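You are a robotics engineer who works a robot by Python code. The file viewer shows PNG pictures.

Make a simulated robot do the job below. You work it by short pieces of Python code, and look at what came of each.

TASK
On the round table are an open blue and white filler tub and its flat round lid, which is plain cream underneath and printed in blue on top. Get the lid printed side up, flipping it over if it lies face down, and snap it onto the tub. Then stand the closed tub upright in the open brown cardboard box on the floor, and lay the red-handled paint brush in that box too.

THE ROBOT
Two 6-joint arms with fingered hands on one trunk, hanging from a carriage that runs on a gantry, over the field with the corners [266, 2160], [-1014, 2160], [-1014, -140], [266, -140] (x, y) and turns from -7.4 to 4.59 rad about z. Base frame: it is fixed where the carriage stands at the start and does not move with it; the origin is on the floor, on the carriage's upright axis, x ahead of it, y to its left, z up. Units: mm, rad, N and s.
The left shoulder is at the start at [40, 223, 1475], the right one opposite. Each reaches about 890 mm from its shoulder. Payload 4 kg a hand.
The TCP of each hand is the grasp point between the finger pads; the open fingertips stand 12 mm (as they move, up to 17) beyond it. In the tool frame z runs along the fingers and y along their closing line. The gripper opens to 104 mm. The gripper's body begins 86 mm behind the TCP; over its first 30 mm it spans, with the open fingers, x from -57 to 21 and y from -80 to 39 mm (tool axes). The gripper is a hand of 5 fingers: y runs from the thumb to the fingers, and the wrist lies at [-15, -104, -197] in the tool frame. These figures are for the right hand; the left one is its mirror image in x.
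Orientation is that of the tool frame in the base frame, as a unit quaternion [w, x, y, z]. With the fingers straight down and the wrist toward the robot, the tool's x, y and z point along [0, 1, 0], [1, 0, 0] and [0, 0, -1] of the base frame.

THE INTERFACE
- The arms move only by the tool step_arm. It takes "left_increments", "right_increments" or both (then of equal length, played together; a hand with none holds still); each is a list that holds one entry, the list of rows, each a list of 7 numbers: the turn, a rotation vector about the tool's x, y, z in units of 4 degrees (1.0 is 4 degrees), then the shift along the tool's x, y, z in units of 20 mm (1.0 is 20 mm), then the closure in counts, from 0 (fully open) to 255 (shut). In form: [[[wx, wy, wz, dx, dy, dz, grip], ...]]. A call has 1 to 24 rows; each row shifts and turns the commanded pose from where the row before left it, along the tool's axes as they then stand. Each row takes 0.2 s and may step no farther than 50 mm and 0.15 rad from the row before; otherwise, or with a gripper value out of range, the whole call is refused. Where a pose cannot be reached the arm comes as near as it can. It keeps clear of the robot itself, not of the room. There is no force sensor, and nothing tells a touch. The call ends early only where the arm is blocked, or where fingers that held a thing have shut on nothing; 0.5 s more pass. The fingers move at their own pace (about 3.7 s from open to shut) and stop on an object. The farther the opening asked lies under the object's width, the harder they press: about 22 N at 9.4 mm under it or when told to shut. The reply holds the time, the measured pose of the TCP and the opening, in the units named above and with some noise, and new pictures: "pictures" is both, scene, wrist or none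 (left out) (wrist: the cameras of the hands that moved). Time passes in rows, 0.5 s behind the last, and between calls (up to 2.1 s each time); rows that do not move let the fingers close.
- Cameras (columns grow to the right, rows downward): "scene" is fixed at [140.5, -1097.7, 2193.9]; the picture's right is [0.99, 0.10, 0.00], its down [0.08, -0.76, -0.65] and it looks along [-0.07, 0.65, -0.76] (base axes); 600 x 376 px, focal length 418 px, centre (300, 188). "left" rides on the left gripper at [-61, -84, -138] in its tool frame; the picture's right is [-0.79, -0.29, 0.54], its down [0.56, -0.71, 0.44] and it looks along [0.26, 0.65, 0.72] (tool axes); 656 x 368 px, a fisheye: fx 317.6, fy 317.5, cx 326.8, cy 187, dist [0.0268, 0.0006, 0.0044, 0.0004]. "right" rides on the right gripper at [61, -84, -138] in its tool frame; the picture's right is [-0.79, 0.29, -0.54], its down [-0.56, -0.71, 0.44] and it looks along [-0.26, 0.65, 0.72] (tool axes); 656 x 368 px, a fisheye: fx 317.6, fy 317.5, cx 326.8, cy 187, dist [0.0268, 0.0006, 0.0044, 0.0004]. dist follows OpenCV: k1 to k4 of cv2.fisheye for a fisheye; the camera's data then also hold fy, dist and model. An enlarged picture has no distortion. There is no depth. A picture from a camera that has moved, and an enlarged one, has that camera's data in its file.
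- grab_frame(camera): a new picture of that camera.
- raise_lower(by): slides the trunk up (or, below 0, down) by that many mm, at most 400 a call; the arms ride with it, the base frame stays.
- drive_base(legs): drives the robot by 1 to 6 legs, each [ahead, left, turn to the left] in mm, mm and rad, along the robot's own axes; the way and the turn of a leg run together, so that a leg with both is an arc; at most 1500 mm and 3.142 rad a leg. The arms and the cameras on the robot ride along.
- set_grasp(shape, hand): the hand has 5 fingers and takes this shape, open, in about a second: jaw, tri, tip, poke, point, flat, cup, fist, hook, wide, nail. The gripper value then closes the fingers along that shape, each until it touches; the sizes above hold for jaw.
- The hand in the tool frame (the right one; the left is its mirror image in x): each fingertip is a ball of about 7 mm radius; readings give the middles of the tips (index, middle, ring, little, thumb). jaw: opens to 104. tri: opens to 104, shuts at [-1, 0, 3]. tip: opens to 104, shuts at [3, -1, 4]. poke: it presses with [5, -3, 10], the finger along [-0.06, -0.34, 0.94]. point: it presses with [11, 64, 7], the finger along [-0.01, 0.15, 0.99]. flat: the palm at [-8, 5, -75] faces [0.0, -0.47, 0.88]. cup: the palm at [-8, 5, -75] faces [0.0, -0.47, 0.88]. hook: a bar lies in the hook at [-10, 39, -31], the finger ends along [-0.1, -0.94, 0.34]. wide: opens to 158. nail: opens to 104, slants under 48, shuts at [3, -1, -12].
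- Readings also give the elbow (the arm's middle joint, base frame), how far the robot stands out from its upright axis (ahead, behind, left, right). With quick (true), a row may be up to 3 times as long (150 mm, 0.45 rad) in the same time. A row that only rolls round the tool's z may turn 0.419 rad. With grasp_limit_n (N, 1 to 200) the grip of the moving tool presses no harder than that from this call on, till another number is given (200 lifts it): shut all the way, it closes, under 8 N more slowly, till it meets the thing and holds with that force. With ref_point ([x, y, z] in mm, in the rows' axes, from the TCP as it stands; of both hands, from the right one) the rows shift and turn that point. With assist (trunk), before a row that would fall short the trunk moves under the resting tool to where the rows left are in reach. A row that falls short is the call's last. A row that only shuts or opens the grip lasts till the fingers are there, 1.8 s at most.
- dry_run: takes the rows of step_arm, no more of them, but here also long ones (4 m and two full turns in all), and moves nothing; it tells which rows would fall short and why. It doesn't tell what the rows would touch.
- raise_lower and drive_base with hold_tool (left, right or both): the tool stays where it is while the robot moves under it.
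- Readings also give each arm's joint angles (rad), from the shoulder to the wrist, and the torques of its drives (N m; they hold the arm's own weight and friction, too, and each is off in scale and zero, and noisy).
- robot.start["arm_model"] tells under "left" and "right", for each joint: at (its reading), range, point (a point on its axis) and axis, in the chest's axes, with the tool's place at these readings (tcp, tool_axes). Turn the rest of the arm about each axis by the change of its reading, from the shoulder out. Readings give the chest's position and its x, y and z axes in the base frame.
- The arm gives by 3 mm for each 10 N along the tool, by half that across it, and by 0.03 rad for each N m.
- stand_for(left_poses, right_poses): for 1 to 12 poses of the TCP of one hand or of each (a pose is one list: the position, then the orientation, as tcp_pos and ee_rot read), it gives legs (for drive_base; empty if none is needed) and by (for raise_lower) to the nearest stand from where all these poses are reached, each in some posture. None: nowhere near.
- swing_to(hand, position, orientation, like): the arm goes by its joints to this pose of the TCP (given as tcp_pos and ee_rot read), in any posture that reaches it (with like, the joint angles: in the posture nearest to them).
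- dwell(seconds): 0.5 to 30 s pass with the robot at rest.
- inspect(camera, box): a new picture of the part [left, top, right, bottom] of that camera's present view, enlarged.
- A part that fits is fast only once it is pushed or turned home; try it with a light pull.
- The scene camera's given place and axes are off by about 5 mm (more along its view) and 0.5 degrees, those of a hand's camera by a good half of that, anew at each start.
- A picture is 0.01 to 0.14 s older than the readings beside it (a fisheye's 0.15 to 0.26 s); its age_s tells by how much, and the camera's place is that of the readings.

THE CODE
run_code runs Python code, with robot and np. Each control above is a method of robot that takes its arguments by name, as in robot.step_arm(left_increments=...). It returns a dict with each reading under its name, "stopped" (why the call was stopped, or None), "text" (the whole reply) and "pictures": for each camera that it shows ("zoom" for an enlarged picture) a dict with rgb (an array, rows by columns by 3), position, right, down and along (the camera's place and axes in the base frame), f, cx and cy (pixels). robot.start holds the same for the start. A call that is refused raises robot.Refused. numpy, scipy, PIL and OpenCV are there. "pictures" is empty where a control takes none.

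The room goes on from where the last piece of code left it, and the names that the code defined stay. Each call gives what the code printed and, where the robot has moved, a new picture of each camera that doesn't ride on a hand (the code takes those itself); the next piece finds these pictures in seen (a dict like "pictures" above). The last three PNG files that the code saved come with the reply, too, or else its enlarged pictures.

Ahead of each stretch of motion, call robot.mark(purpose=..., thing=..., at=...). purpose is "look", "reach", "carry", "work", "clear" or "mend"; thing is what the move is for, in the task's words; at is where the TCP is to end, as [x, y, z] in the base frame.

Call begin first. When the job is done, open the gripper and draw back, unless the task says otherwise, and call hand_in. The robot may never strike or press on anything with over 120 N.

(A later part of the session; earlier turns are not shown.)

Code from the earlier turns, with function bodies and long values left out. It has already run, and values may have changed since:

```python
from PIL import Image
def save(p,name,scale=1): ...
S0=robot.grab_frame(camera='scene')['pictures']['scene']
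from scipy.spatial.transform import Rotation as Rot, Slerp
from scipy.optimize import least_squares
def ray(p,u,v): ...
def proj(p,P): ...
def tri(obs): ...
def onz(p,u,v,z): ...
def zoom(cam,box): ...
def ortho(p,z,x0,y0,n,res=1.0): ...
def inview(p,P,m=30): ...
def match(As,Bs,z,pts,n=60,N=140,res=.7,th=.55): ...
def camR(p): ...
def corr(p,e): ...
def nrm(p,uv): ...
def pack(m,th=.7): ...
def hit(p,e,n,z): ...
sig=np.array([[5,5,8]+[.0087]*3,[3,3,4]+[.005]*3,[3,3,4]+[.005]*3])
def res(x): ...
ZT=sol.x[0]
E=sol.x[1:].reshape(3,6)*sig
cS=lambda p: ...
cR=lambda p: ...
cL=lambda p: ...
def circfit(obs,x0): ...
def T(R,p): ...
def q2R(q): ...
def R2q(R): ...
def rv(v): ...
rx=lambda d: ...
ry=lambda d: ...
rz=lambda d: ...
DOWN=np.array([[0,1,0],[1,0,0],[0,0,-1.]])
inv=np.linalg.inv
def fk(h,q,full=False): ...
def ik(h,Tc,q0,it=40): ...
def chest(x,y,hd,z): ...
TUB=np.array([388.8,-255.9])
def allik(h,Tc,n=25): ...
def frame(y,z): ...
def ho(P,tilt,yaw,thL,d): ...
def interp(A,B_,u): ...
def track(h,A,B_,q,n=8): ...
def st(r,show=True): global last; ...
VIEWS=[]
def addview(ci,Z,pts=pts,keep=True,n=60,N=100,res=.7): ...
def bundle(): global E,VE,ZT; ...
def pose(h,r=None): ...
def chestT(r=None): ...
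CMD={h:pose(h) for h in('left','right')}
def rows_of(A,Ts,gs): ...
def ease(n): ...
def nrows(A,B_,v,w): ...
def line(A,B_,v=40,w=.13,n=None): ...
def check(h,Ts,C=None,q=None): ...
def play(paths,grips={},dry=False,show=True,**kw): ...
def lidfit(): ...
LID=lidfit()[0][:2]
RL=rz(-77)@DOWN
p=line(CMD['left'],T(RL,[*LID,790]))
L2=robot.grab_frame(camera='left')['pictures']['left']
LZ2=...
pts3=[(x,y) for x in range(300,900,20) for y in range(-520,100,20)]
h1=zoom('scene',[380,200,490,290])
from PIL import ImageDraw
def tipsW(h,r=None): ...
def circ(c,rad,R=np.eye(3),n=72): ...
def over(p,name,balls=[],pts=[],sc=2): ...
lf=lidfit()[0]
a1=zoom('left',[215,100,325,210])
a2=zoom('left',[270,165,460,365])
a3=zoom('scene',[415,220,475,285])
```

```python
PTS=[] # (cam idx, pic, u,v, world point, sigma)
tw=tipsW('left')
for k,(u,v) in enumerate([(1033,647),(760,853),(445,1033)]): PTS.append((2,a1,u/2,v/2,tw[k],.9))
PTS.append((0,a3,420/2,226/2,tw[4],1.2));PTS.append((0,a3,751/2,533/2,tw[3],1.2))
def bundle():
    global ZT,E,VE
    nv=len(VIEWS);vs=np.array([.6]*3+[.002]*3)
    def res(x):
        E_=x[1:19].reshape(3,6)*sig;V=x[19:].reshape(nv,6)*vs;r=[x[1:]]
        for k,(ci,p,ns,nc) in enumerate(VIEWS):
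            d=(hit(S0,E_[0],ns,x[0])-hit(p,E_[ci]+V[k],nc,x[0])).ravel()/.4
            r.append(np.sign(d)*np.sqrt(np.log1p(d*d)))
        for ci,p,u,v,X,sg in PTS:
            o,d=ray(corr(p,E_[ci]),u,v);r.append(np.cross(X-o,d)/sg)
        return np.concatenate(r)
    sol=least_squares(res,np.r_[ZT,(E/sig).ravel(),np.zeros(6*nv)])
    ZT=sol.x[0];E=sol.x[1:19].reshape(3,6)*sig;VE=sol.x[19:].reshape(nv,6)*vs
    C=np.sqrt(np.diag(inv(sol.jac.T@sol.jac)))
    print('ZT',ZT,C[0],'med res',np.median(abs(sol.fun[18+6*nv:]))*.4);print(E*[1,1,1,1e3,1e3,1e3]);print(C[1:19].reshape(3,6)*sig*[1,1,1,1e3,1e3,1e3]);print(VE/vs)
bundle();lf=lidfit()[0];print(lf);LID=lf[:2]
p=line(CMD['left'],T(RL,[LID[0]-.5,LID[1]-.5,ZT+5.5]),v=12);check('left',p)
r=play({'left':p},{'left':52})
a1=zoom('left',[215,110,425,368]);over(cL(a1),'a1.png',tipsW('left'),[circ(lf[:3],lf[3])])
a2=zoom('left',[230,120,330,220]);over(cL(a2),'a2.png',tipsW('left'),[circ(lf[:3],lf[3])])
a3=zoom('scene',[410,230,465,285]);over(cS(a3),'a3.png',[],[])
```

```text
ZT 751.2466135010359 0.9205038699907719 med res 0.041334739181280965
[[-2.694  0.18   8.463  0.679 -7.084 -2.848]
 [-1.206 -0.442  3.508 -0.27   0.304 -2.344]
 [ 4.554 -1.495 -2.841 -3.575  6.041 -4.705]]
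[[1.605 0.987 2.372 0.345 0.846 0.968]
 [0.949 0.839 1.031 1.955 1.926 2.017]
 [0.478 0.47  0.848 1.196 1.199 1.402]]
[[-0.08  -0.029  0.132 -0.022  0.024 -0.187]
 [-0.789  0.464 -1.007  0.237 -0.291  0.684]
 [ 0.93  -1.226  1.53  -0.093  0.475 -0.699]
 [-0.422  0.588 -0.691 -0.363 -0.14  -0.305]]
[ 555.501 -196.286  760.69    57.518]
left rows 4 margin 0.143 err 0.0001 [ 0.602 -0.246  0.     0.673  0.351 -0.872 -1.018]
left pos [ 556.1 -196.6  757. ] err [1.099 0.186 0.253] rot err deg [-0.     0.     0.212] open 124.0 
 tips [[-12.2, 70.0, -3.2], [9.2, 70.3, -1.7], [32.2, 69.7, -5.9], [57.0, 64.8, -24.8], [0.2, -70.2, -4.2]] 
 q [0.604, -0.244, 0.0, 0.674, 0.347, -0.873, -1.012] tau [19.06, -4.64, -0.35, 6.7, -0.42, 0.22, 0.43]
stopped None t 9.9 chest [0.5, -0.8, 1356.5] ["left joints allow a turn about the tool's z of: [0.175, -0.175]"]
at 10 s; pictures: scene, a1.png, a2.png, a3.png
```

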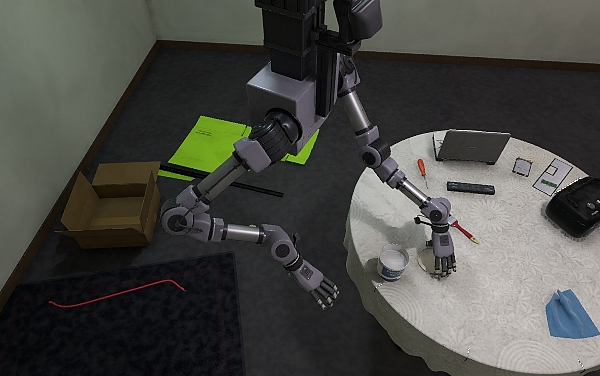

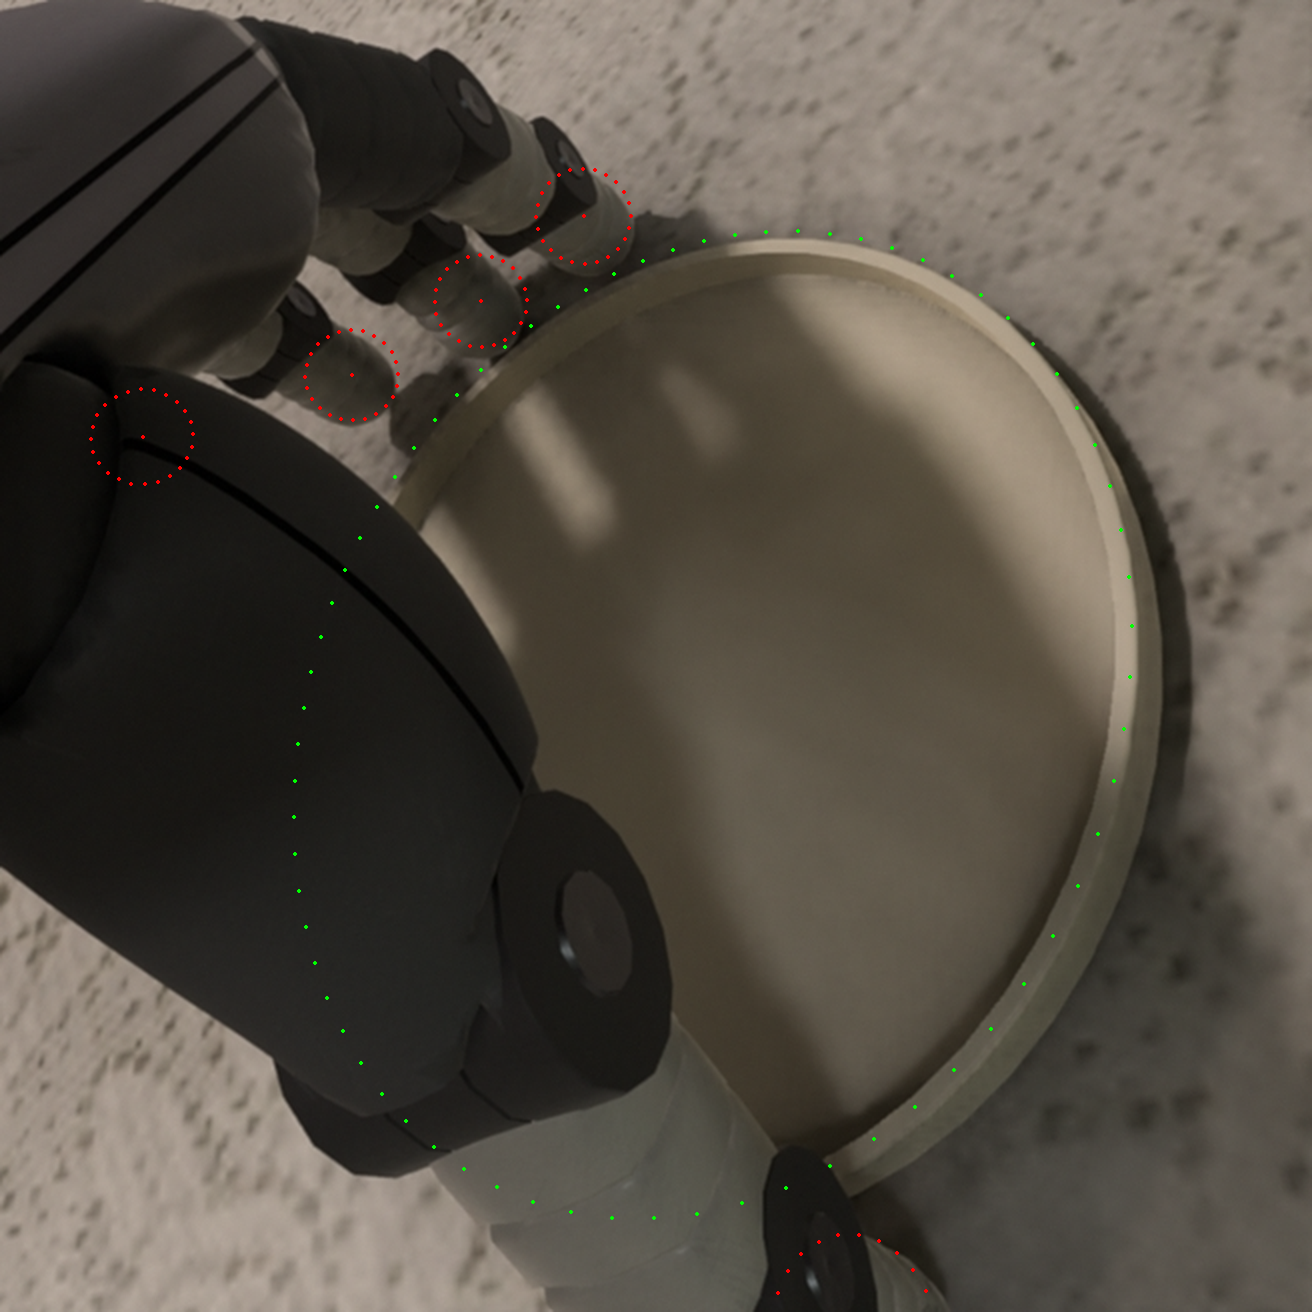

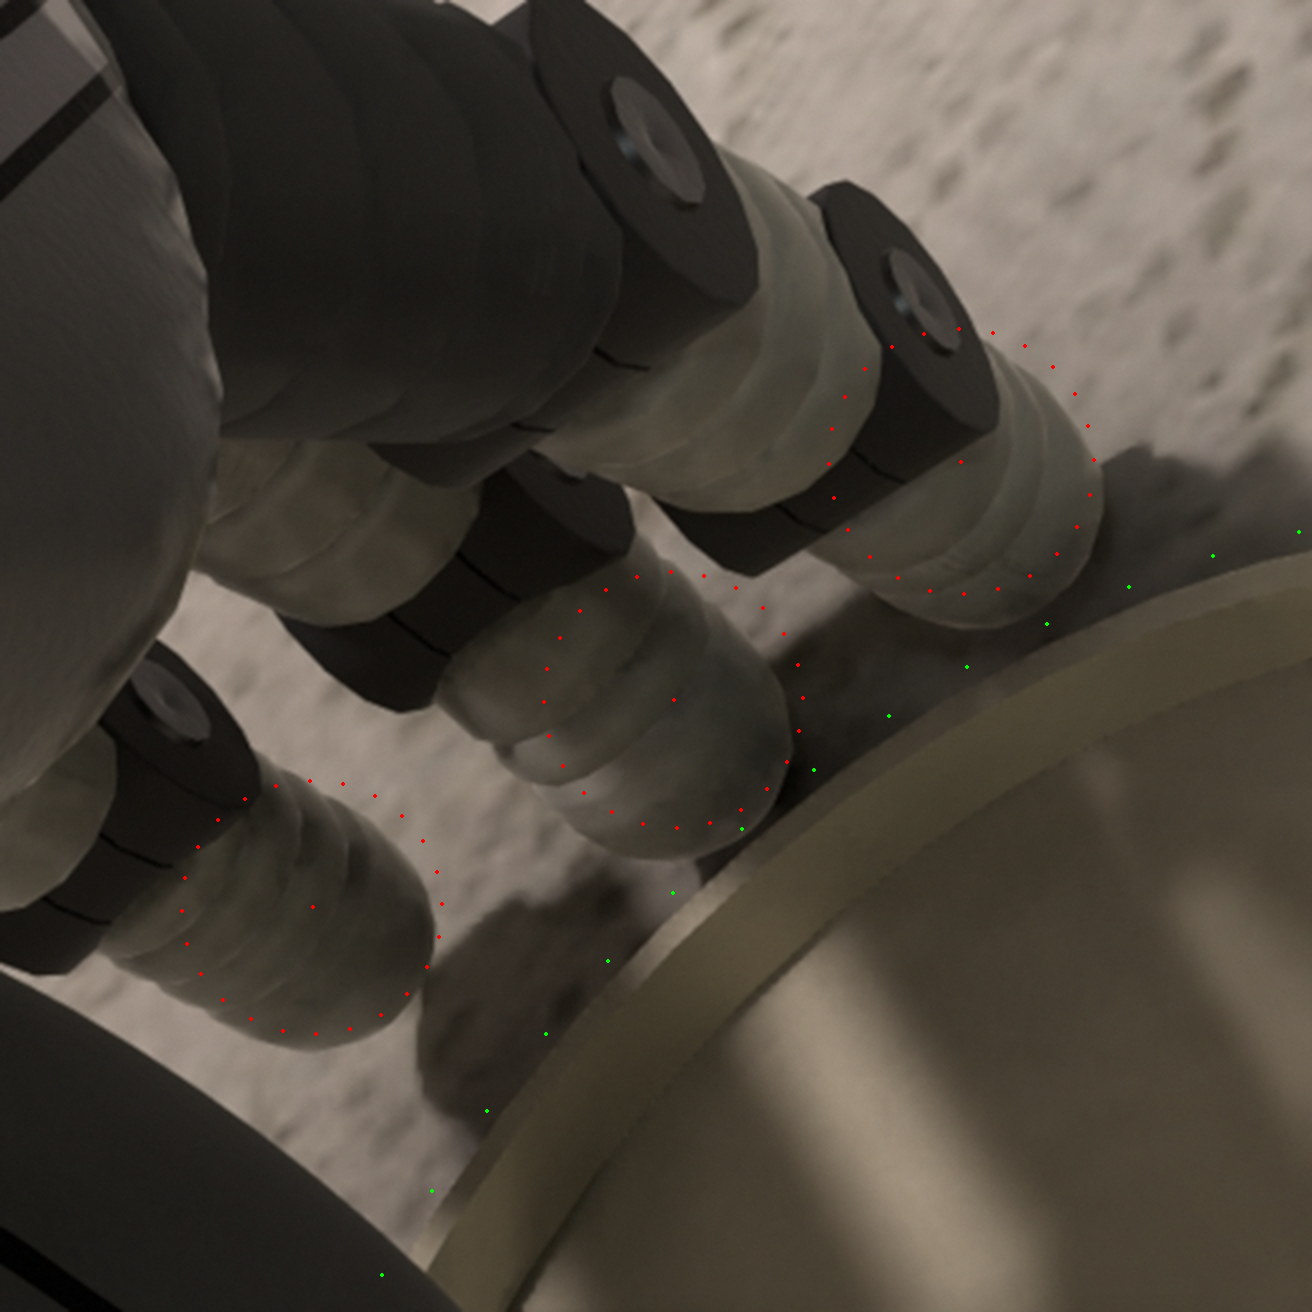

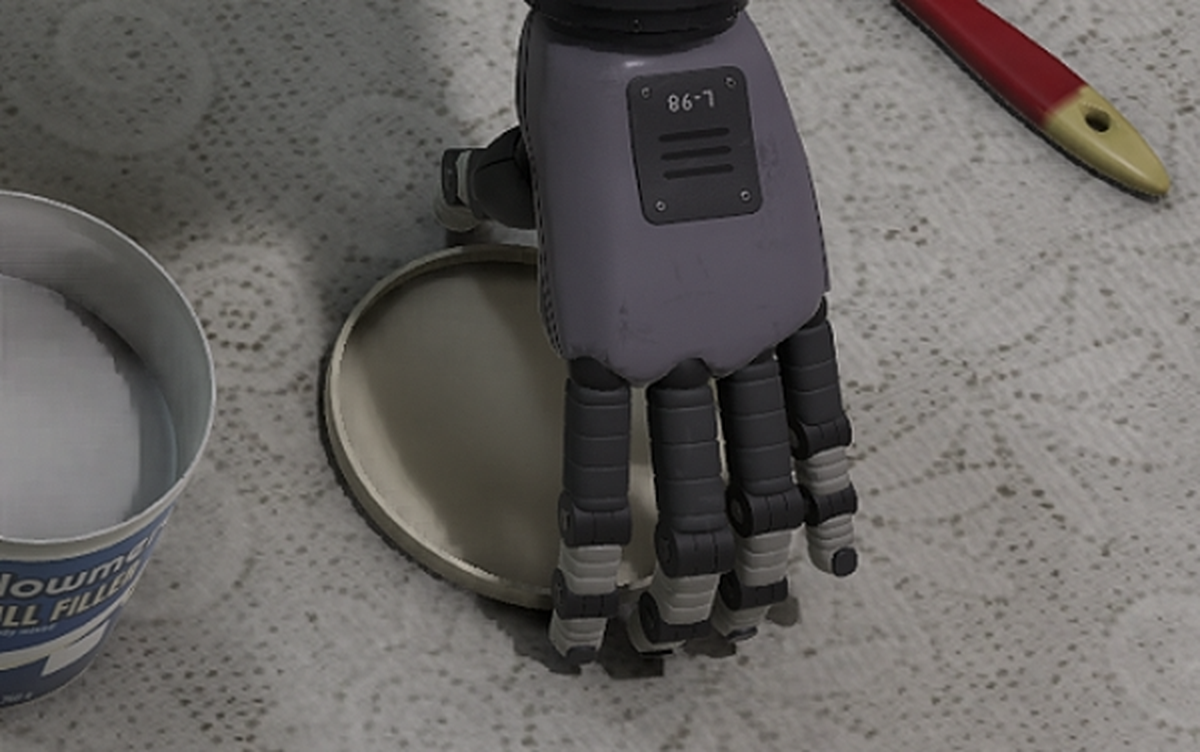

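```python
r=play({'left':[CMD['left']]*2},{'left':90},grasp_limit_n=10)
a1=zoom('left',[215,110,425,368]);over(cL(a1),'a1.png',tipsW('left'),[circ(lf[:3],lf[3])])
a3=zoom('scene',[410,230,465,285]);over(cS(a3),'a3.png',[],[])
```

```text
left pos [ 557.1 -197.1  758.8] err [ 2.099 -0.314  2.053] rot err deg [-0.101 -0.127  0.098] open 109.0 
 tips [[-11.6, 63.1, 1.6], [10.2, 63.8, 1.7], [30.7, 57.3, 0.3], [53.8, 52.7, -17.3], [-0.9, -63.1, 0.1]] 
 q [0.6, -0.246, 0.0, 0.686, 0.347, -0.878, -1.011] tau [17.17, -3.31, -0.48, 4.45, -0.49, 0.17, 0.31]
stopped None t 11.3 chest [0.7, -1.0, 1356.5] ["left joints allow a turn about the tool's z of: [0.175, -0.175]"]
at 11 s; pictures: scene, a1.png, a3.png
```

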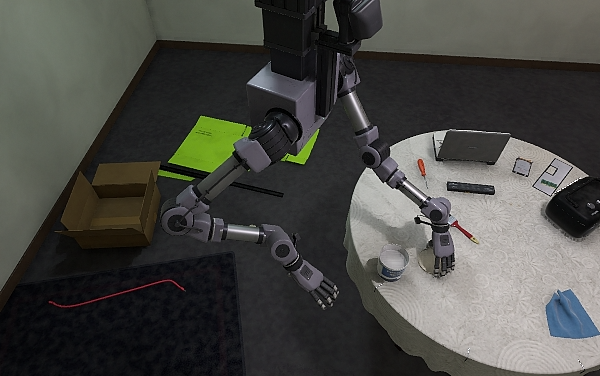

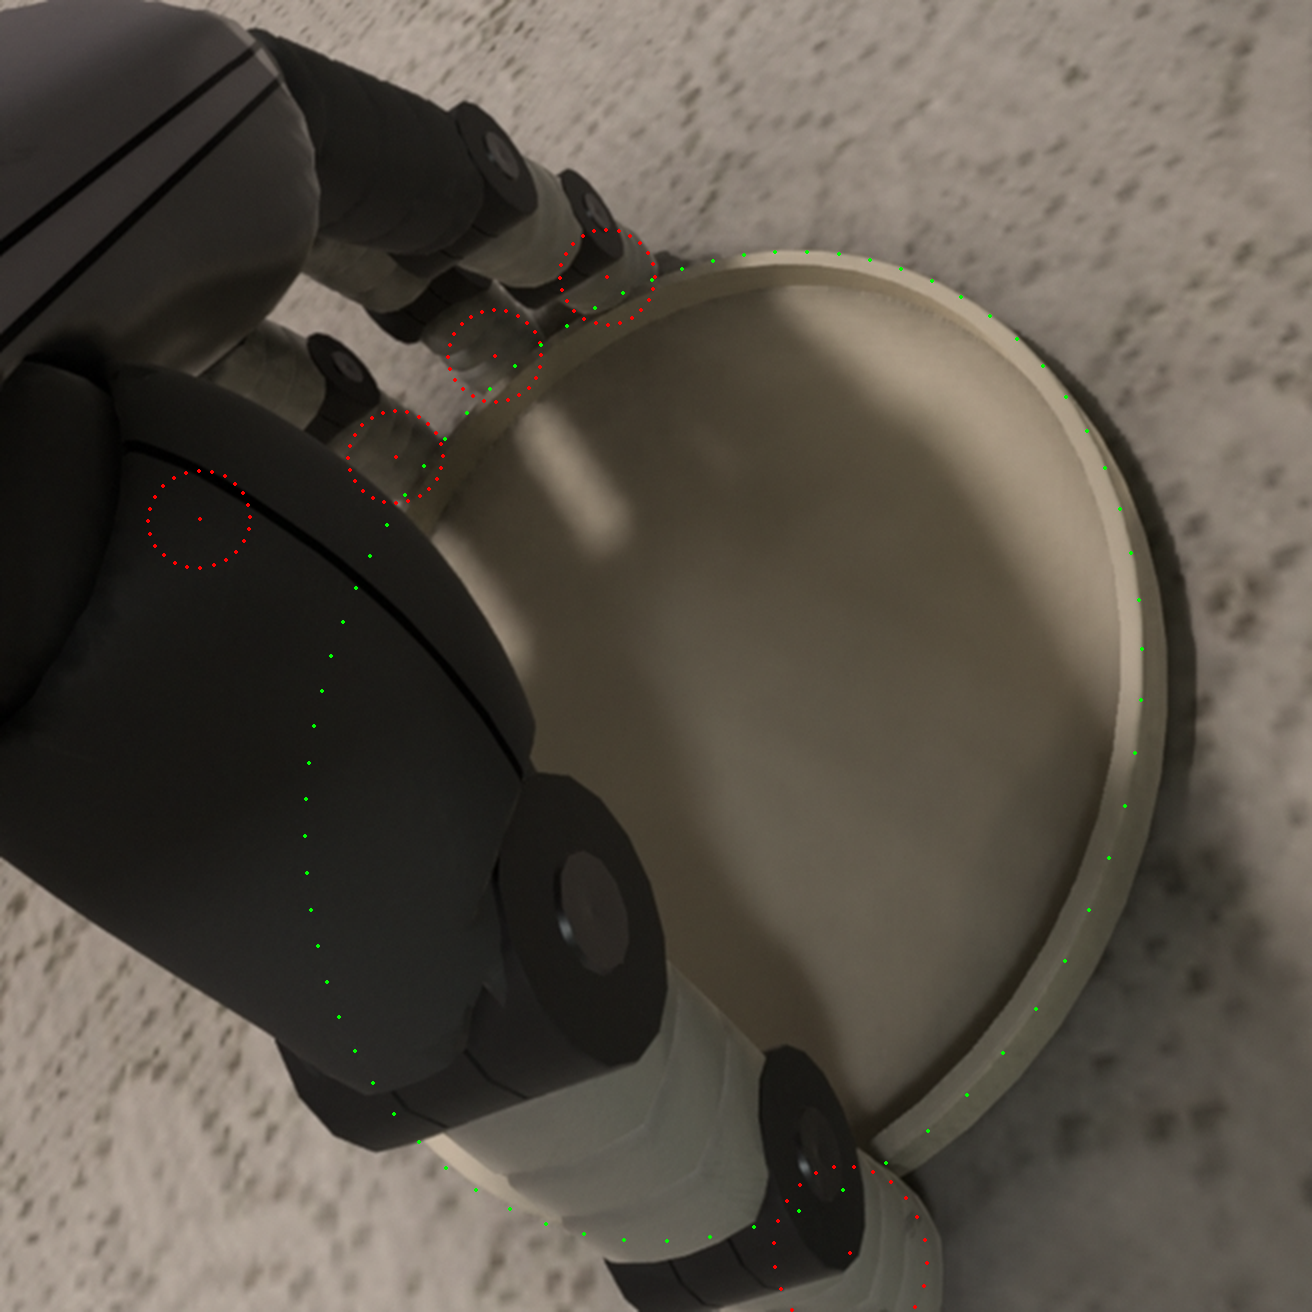

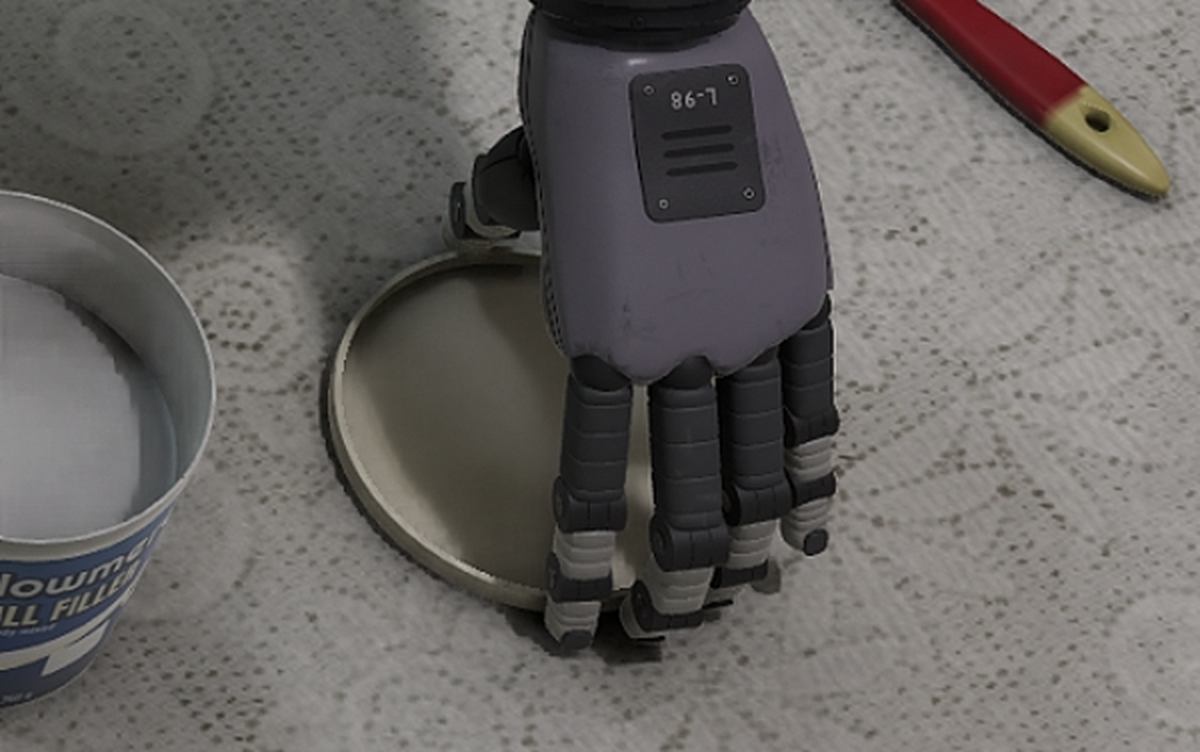

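```python
from scipy.interpolate import CubicSpline
from scipy.spatial.transform import RotationSpline
def sh(M,d): return T(M[:3,:3],M[:3,3]+np.array(d,float))
def tl(M,d): return M@T(np.eye(3),d)
def bez(Ms,u):
    Ms=list(Ms)
    while len(Ms)>1: Ms=[interp(a,b,u) for a,b in zip(Ms[:-1],Ms[1:])]
    return Ms[0]
def curve(Ms,v=40,w=.135,n=None):
    us=np.linspace(0,1,101);D=[bez(Ms,u) for u in us]
    c=np.r_[0,np.cumsum([max(np.linalg.norm(a[:3,3]-b[:3,3])/v,Rot.from_matrix(a[:3,:3].T@b[:3,:3]).magnitude()/w) for a,b in zip(D[:-1],D[1:])])]
    if n is None:
        n=1
        while np.diff(np.r_[0,ease(n)]).max()*c[-1]>1: n+=1
    return [bez(Ms,np.interp(e*c[-1],c,us)) for e in ease(n)]
C0=chestT()
G,Rr=ho([520,0,-340],25,0,-10,80);G=C0@G;Rr=C0@Rr
print(G,Rr,sep='\n')
Lup=sh(CMD['left'],[0,3,35])
pl0=line(CMD['left'],Lup,v=15);pl=curve([Lup,sh(interp(Lup,G,.3),[0,20,40]),G])
Rpre=tl(Rr,[0,0,-60])
pr=curve([CMD['right'],tl(interp(CMD['right'],Rpre,.7),[0,0,-70]),Rpre])
n=max(len(pl),len(pr));print(len(pl),len(pr))
check('left',pl0+pl);check('right',pr)
q=last['right_joint angles']
for M in pr:
    q,_,_=ik('right',inv(C0)@M,q);print(M[:3,3],q)
play({'left':pl0[-1:]+pl},dry=True);play({'right':pr},dry=True);play({'left':pl0[-1:]+pl,'right':pr},dry=True)
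```

```text
[[  -0.322    0.878   -0.354  479.449]
 [  -0.315   -0.452   -0.834 -203.976]
 [  -0.893   -0.157    0.423 1016.5  ]
 [   0.       0.       0.       1.   ]]
[[  -0.809    0.47     0.354  479.449]
 [   0.5      0.232    0.834 -203.976]
 [   0.31     0.852   -0.423 1016.5  ]
 [   0.       0.       0.       1.   ]]
19 15
left rows 23 margin 0.138 err 0.0 [ 0.097 -0.064  0.     1.503  1.794 -0.924  0.25 ]
right rows 15 margin 0.155 err 0.0001 [ 0.322  0.155  0.     1.501  1.847 -1.336 -1.03 ]
[ 107.621 -434.474  914.769] [-0.972  0.926  0.     2.338 -0.046 -0.7    0.954]
[ 124.153 -427.894  924.959] [-0.983  1.005  0.     2.331 -0.058 -0.609  1.027]
[ 149.188 -417.682  939.853] [-0.963  1.067  0.     2.322 -0.03  -0.487  1.046]
[ 174.539 -407.017  954.23 ] [-0.883  1.04   0.     2.338  0.183 -0.426  0.831]
[ 200.243 -395.846  968.029] [-0.779  1.001  0.     2.357  0.486 -0.413  0.54 ]
[ 226.351 -384.101  981.176] [-0.659  0.962  0.     2.358  0.814 -0.434  0.244]
[ 252.916 -371.702  993.576] [-0.525  0.907  0.     2.332  1.128 -0.496 -0.035]
[ 280.012 -358.544 1005.112] [-0.386  0.822  0.     2.277  1.378 -0.601 -0.268]
[ 307.73  -344.495 1015.629] [-0.253  0.712  0.     2.199  1.546 -0.731 -0.443]
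[ 336.201 -329.373 1024.926] [-0.13   0.591  0.     2.103  1.654 -0.868 -0.576]
[ 365.592 -312.934 1032.719] [-0.013  0.471  0.     1.989  1.726 -1.    -0.689]
[ 396.162 -294.811 1038.595] [ 0.099  0.355  0.     1.852  1.779 -1.123 -0.797]
[ 427.469 -274.991 1041.866] [ 0.21   0.248  0.     1.69   1.818 -1.236 -0.909]
[ 448.058 -261.145 1042.252] [ 0.284  0.185  0.     1.568  1.839 -1.304 -0.988]
[ 458.223 -254.041 1041.857] [ 0.322  0.155  0.     1.501  1.847 -1.336 -1.03 ]
every row is in reach
left fingertips at the last pose, as now bent (base frame): [[540.0, -230.0, 1016.0], [534.0, -238.0, 998.0], [521.0, -239.0, 979.0], [516.0, -231.0, 952.0], [426.0, -176.0, 1026.0]]
every row is in reach
right fingertips at the last pose, as now bent (base frame): [[481.0, -242.0, 1126.0], [501.0, -253.0, 1119.0], [519.0, -268.0, 1113.0], [530.0, -298.0, 1103.0], [414.0, -286.0, 976.0]]
every row is in reach
left fingertips at the last pose, as now bent (base frame): [[540.0, -230.0, 1016.0], [534.0, -238.0, 998.0], [521.0, -239.0, 979.0], [516.0, -231.0, 952.0], [426.0, -176.0, 1026.0]]
right fingertips at the last pose, as now bent (base frame): [[481.0, -242.0, 1126.0], [501.0, -253.0, 1119.0], [519.0, -268.0, 1113.0], [530.0, -298.0, 1103.0], [414.0, -286.0, 976.0]]
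at 11 s; pictures: scene
```

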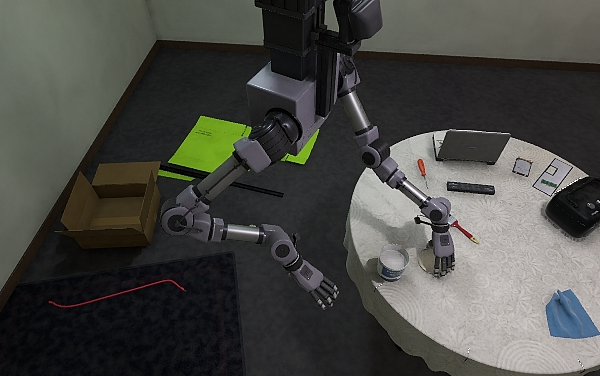

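```python
robot.mark(purpose='carry',thing='lid',at=[float(x) for x in G[:3,3].round()])
r=play({'left':pl0})
a0=zoom('left',[215,110,425,368])
tp=np.array(r['left_fingertips'])
if r['stopped'] is None and tp[1,1]-tp[4,1]>122:
    pr=curve([CMD['right'],tl(interp(CMD['right'],Rpre,.7),[0,0,-70]),Rpre],n=len(pl))
    r=play({'left':pl,'right':pr},{'right':40})
    a0=zoom('left',[215,110,425,368])
save(a0,'a1.png',2)
R2=robot.grab_frame(camera='right')['pictures']['right'];save(R2,'r.png',2)
u,v=proj(cS(S0),pose('left')[:3,3])[0];a3=zoom('scene',[u-50,v-35,u+50,v+35]);save(a3,'a3.png',2)
```

```text
left pos [ 556.4 -195.   790.9] err [ 1.399 -1.214 -0.847] rot err deg [ 0.127 -0.101  0.098] open 109.0 
 tips [[-11.6, 63.1, 1.6], [10.2, 63.8, 1.7], [30.7, 57.3, 0.3], [53.8, 52.7, -17.3], [-0.9, -63.1, 0.1]] 
 q [0.532, -0.262, 0.0, 0.906, 0.286, -1.026, -0.949] tau [19.43, -4.38, -0.4, 6.55, -0.27, 0.37, 0.4]
stopped None t 12.6 chest [0.5, -0.9, 1356.4] ["left joints allow a turn about the tool's z of: [0.349, 0.0]"]
left pos [ 481.9 -202.1 1016.8] err [2.451 1.876 0.3  ] rot err deg [-0.289  0.427 -0.08 ] open 108.7 
 tips [[-11.6, 63.1, 1.6], [10.2, 63.8, 1.7], [30.7, 57.3, 0.3], [53.8, 52.7, -17.3], [-0.9, -63.1, 0.1]] 
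 q [0.103, -0.059, 0.0, 1.496, 1.803, -0.92, 0.253] tau [12.65, -2.1, -0.49, 7.01, 1.06, -0.31, 0.26]
right pos [ 458.1 -254.3 1039.7] err [-0.123 -0.259 -2.157] rot err deg [-0.339 -0.103 -0.092] open 132.8 
 tips [[12.6, 72.7, -5.7], [-9.7, 73.9, -4.9], [-33.5, 74.0, -9.1], [-57.9, 68.2, -28.0], [-0.5, -73.7, -4.5]] 
 q [0.328, 0.154, 0.0, 1.491, 1.847, -1.342, -1.037] tau [15.0, 2.99, -0.24, 6.2, 1.16, 0.33, -0.04]
stopped None t 16.9 chest [0.3, -0.8, 1356.3] ["left joints allow a turn about the tool's z of: [0.873, -2.094]", "right joints allow a turn about the tool's z of: [1.571, -1.047]"]
at 17 s; pictures: scene, a1.png, r.png, a3.png
```

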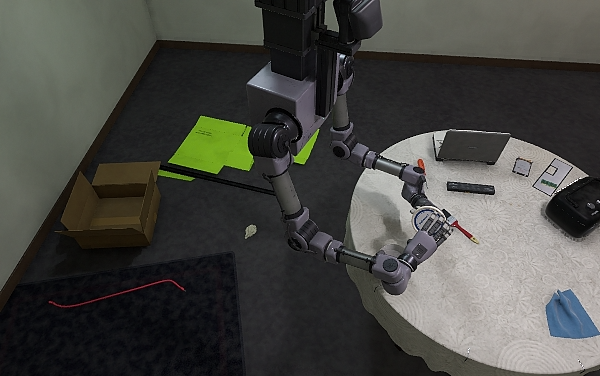

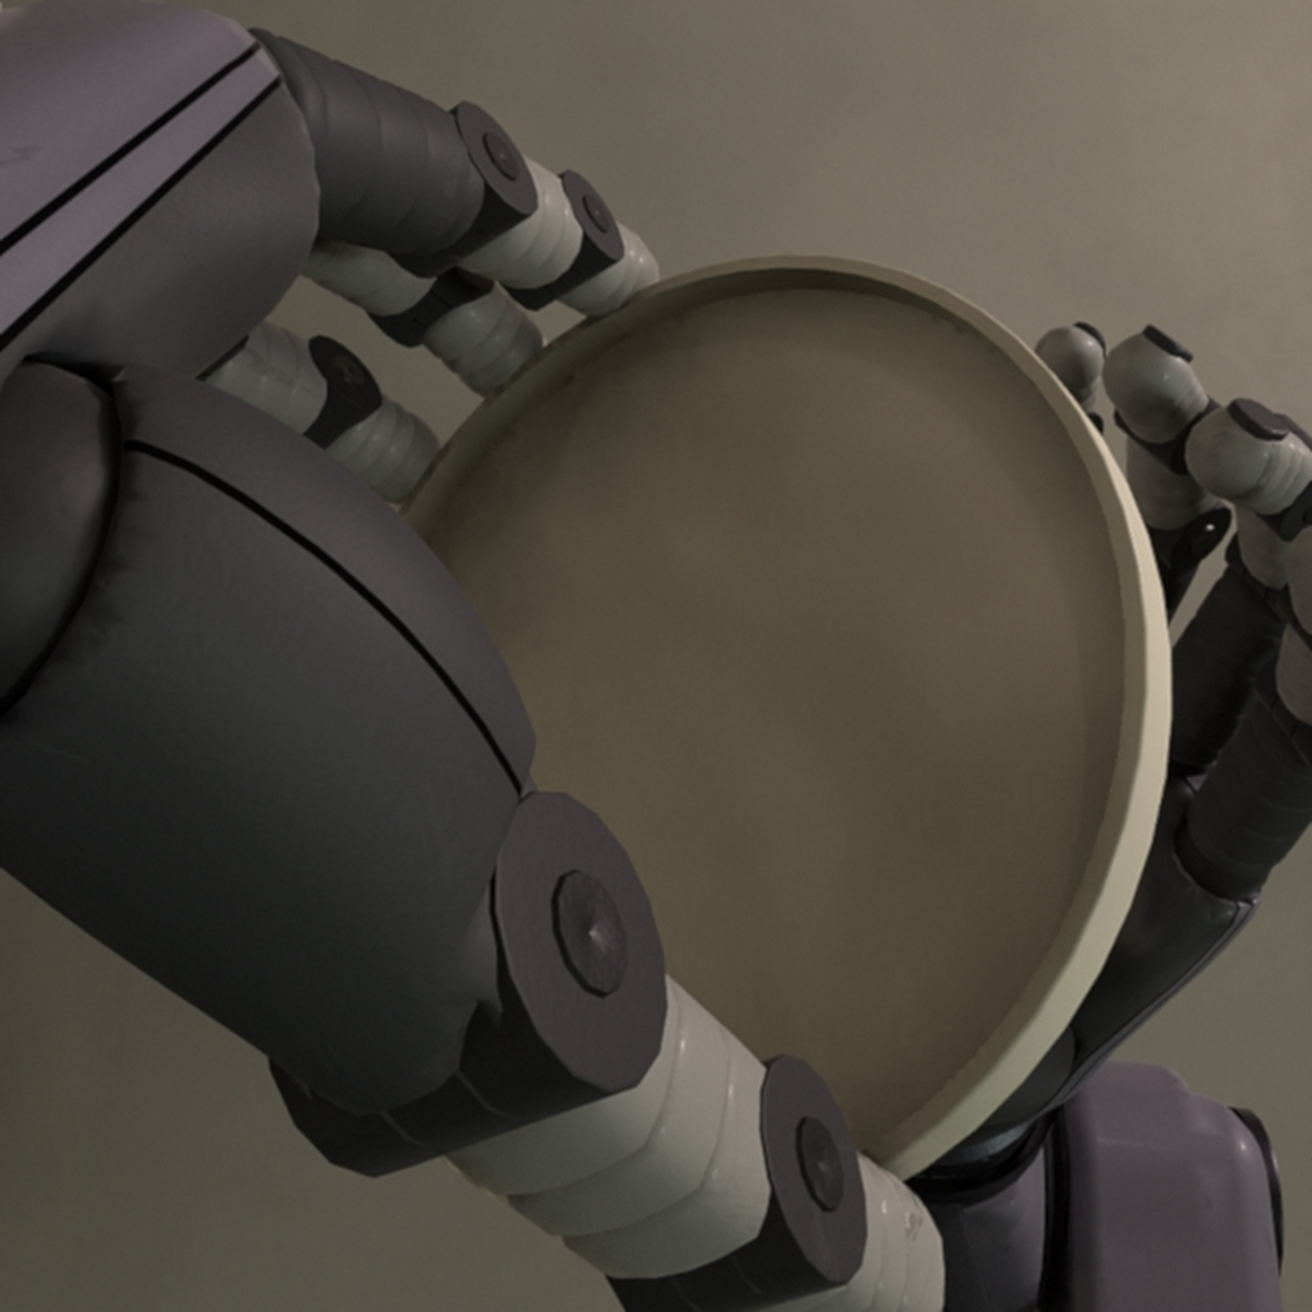

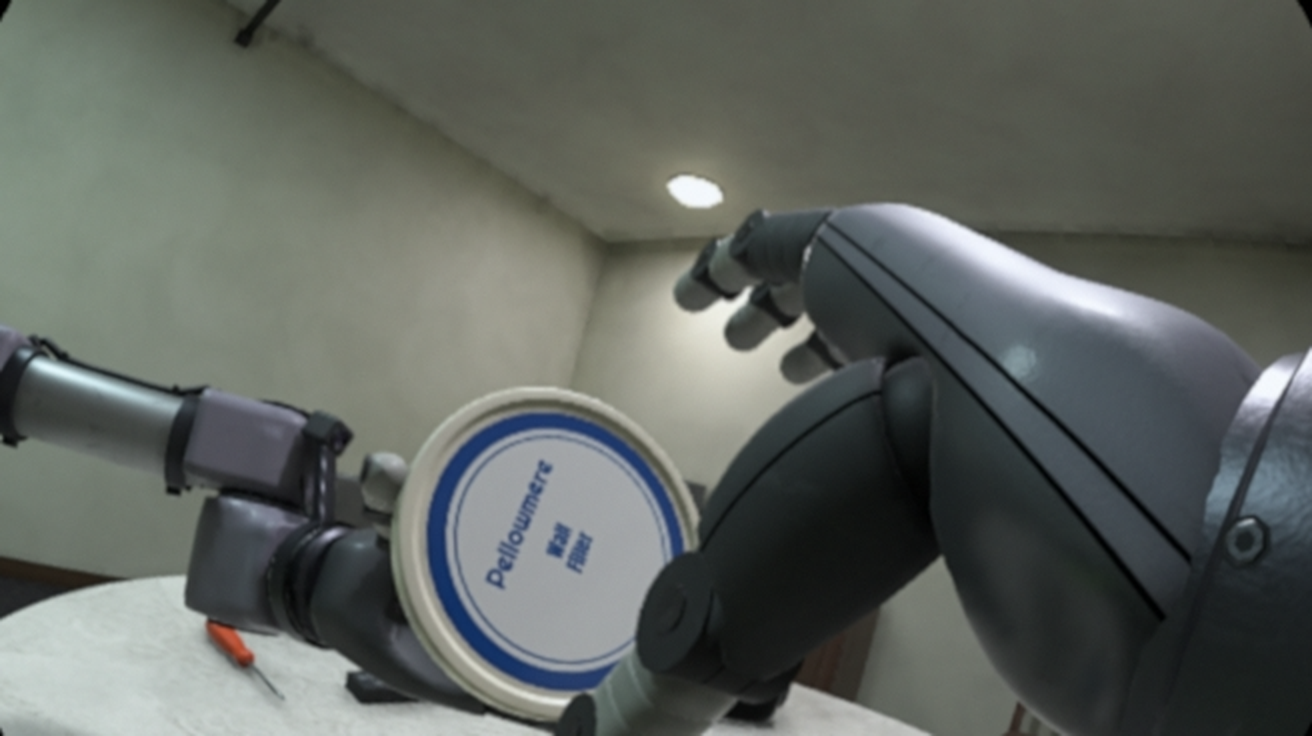

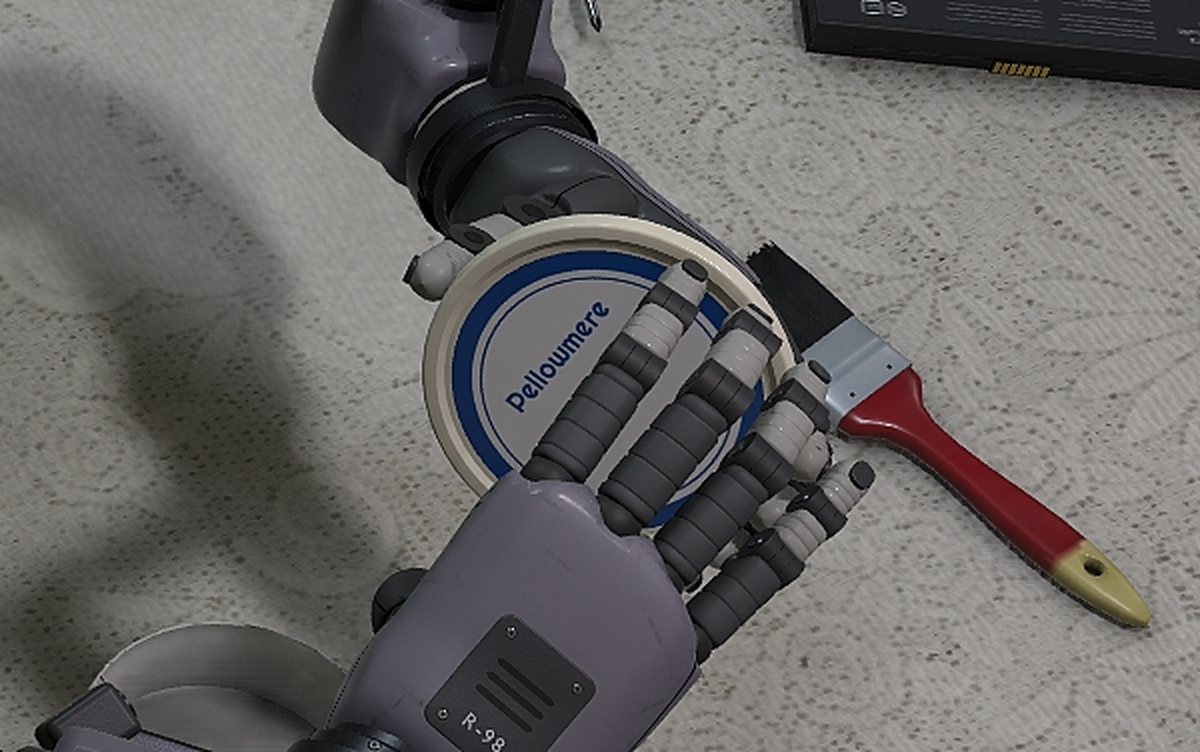

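```python
b1=zoom('right',[325,100,425,200]);over(cR(b1),'b1.png',tipsW('right'))
ML=pose('left');MR=pose('right')
lidL=T(np.eye(3),[0,0,-1.5])
b2=zoom('right',[170,185,360,368]);over(cR(b2),'b2.png',tipsW('left'),[circ((ML@lidL)[:3,3],57.5,ML[:3,:3]),circ(tl(ML@lidL,[0,0,9.5])[:3,3],57.5,ML[:3,:3])])
b3=zoom('left',[260,140,470,368]);over(cL(b3),'b3.png',tipsW('right'),[circ((ML@lidL)[:3,3],57.5,ML[:3,:3]),circ(tl(ML@lidL,[0,0,9.5])[:3,3],57.5,ML[:3,:3])])
```

```text
at 17 s; pictures: b1.png, b2.png, b3.png
```

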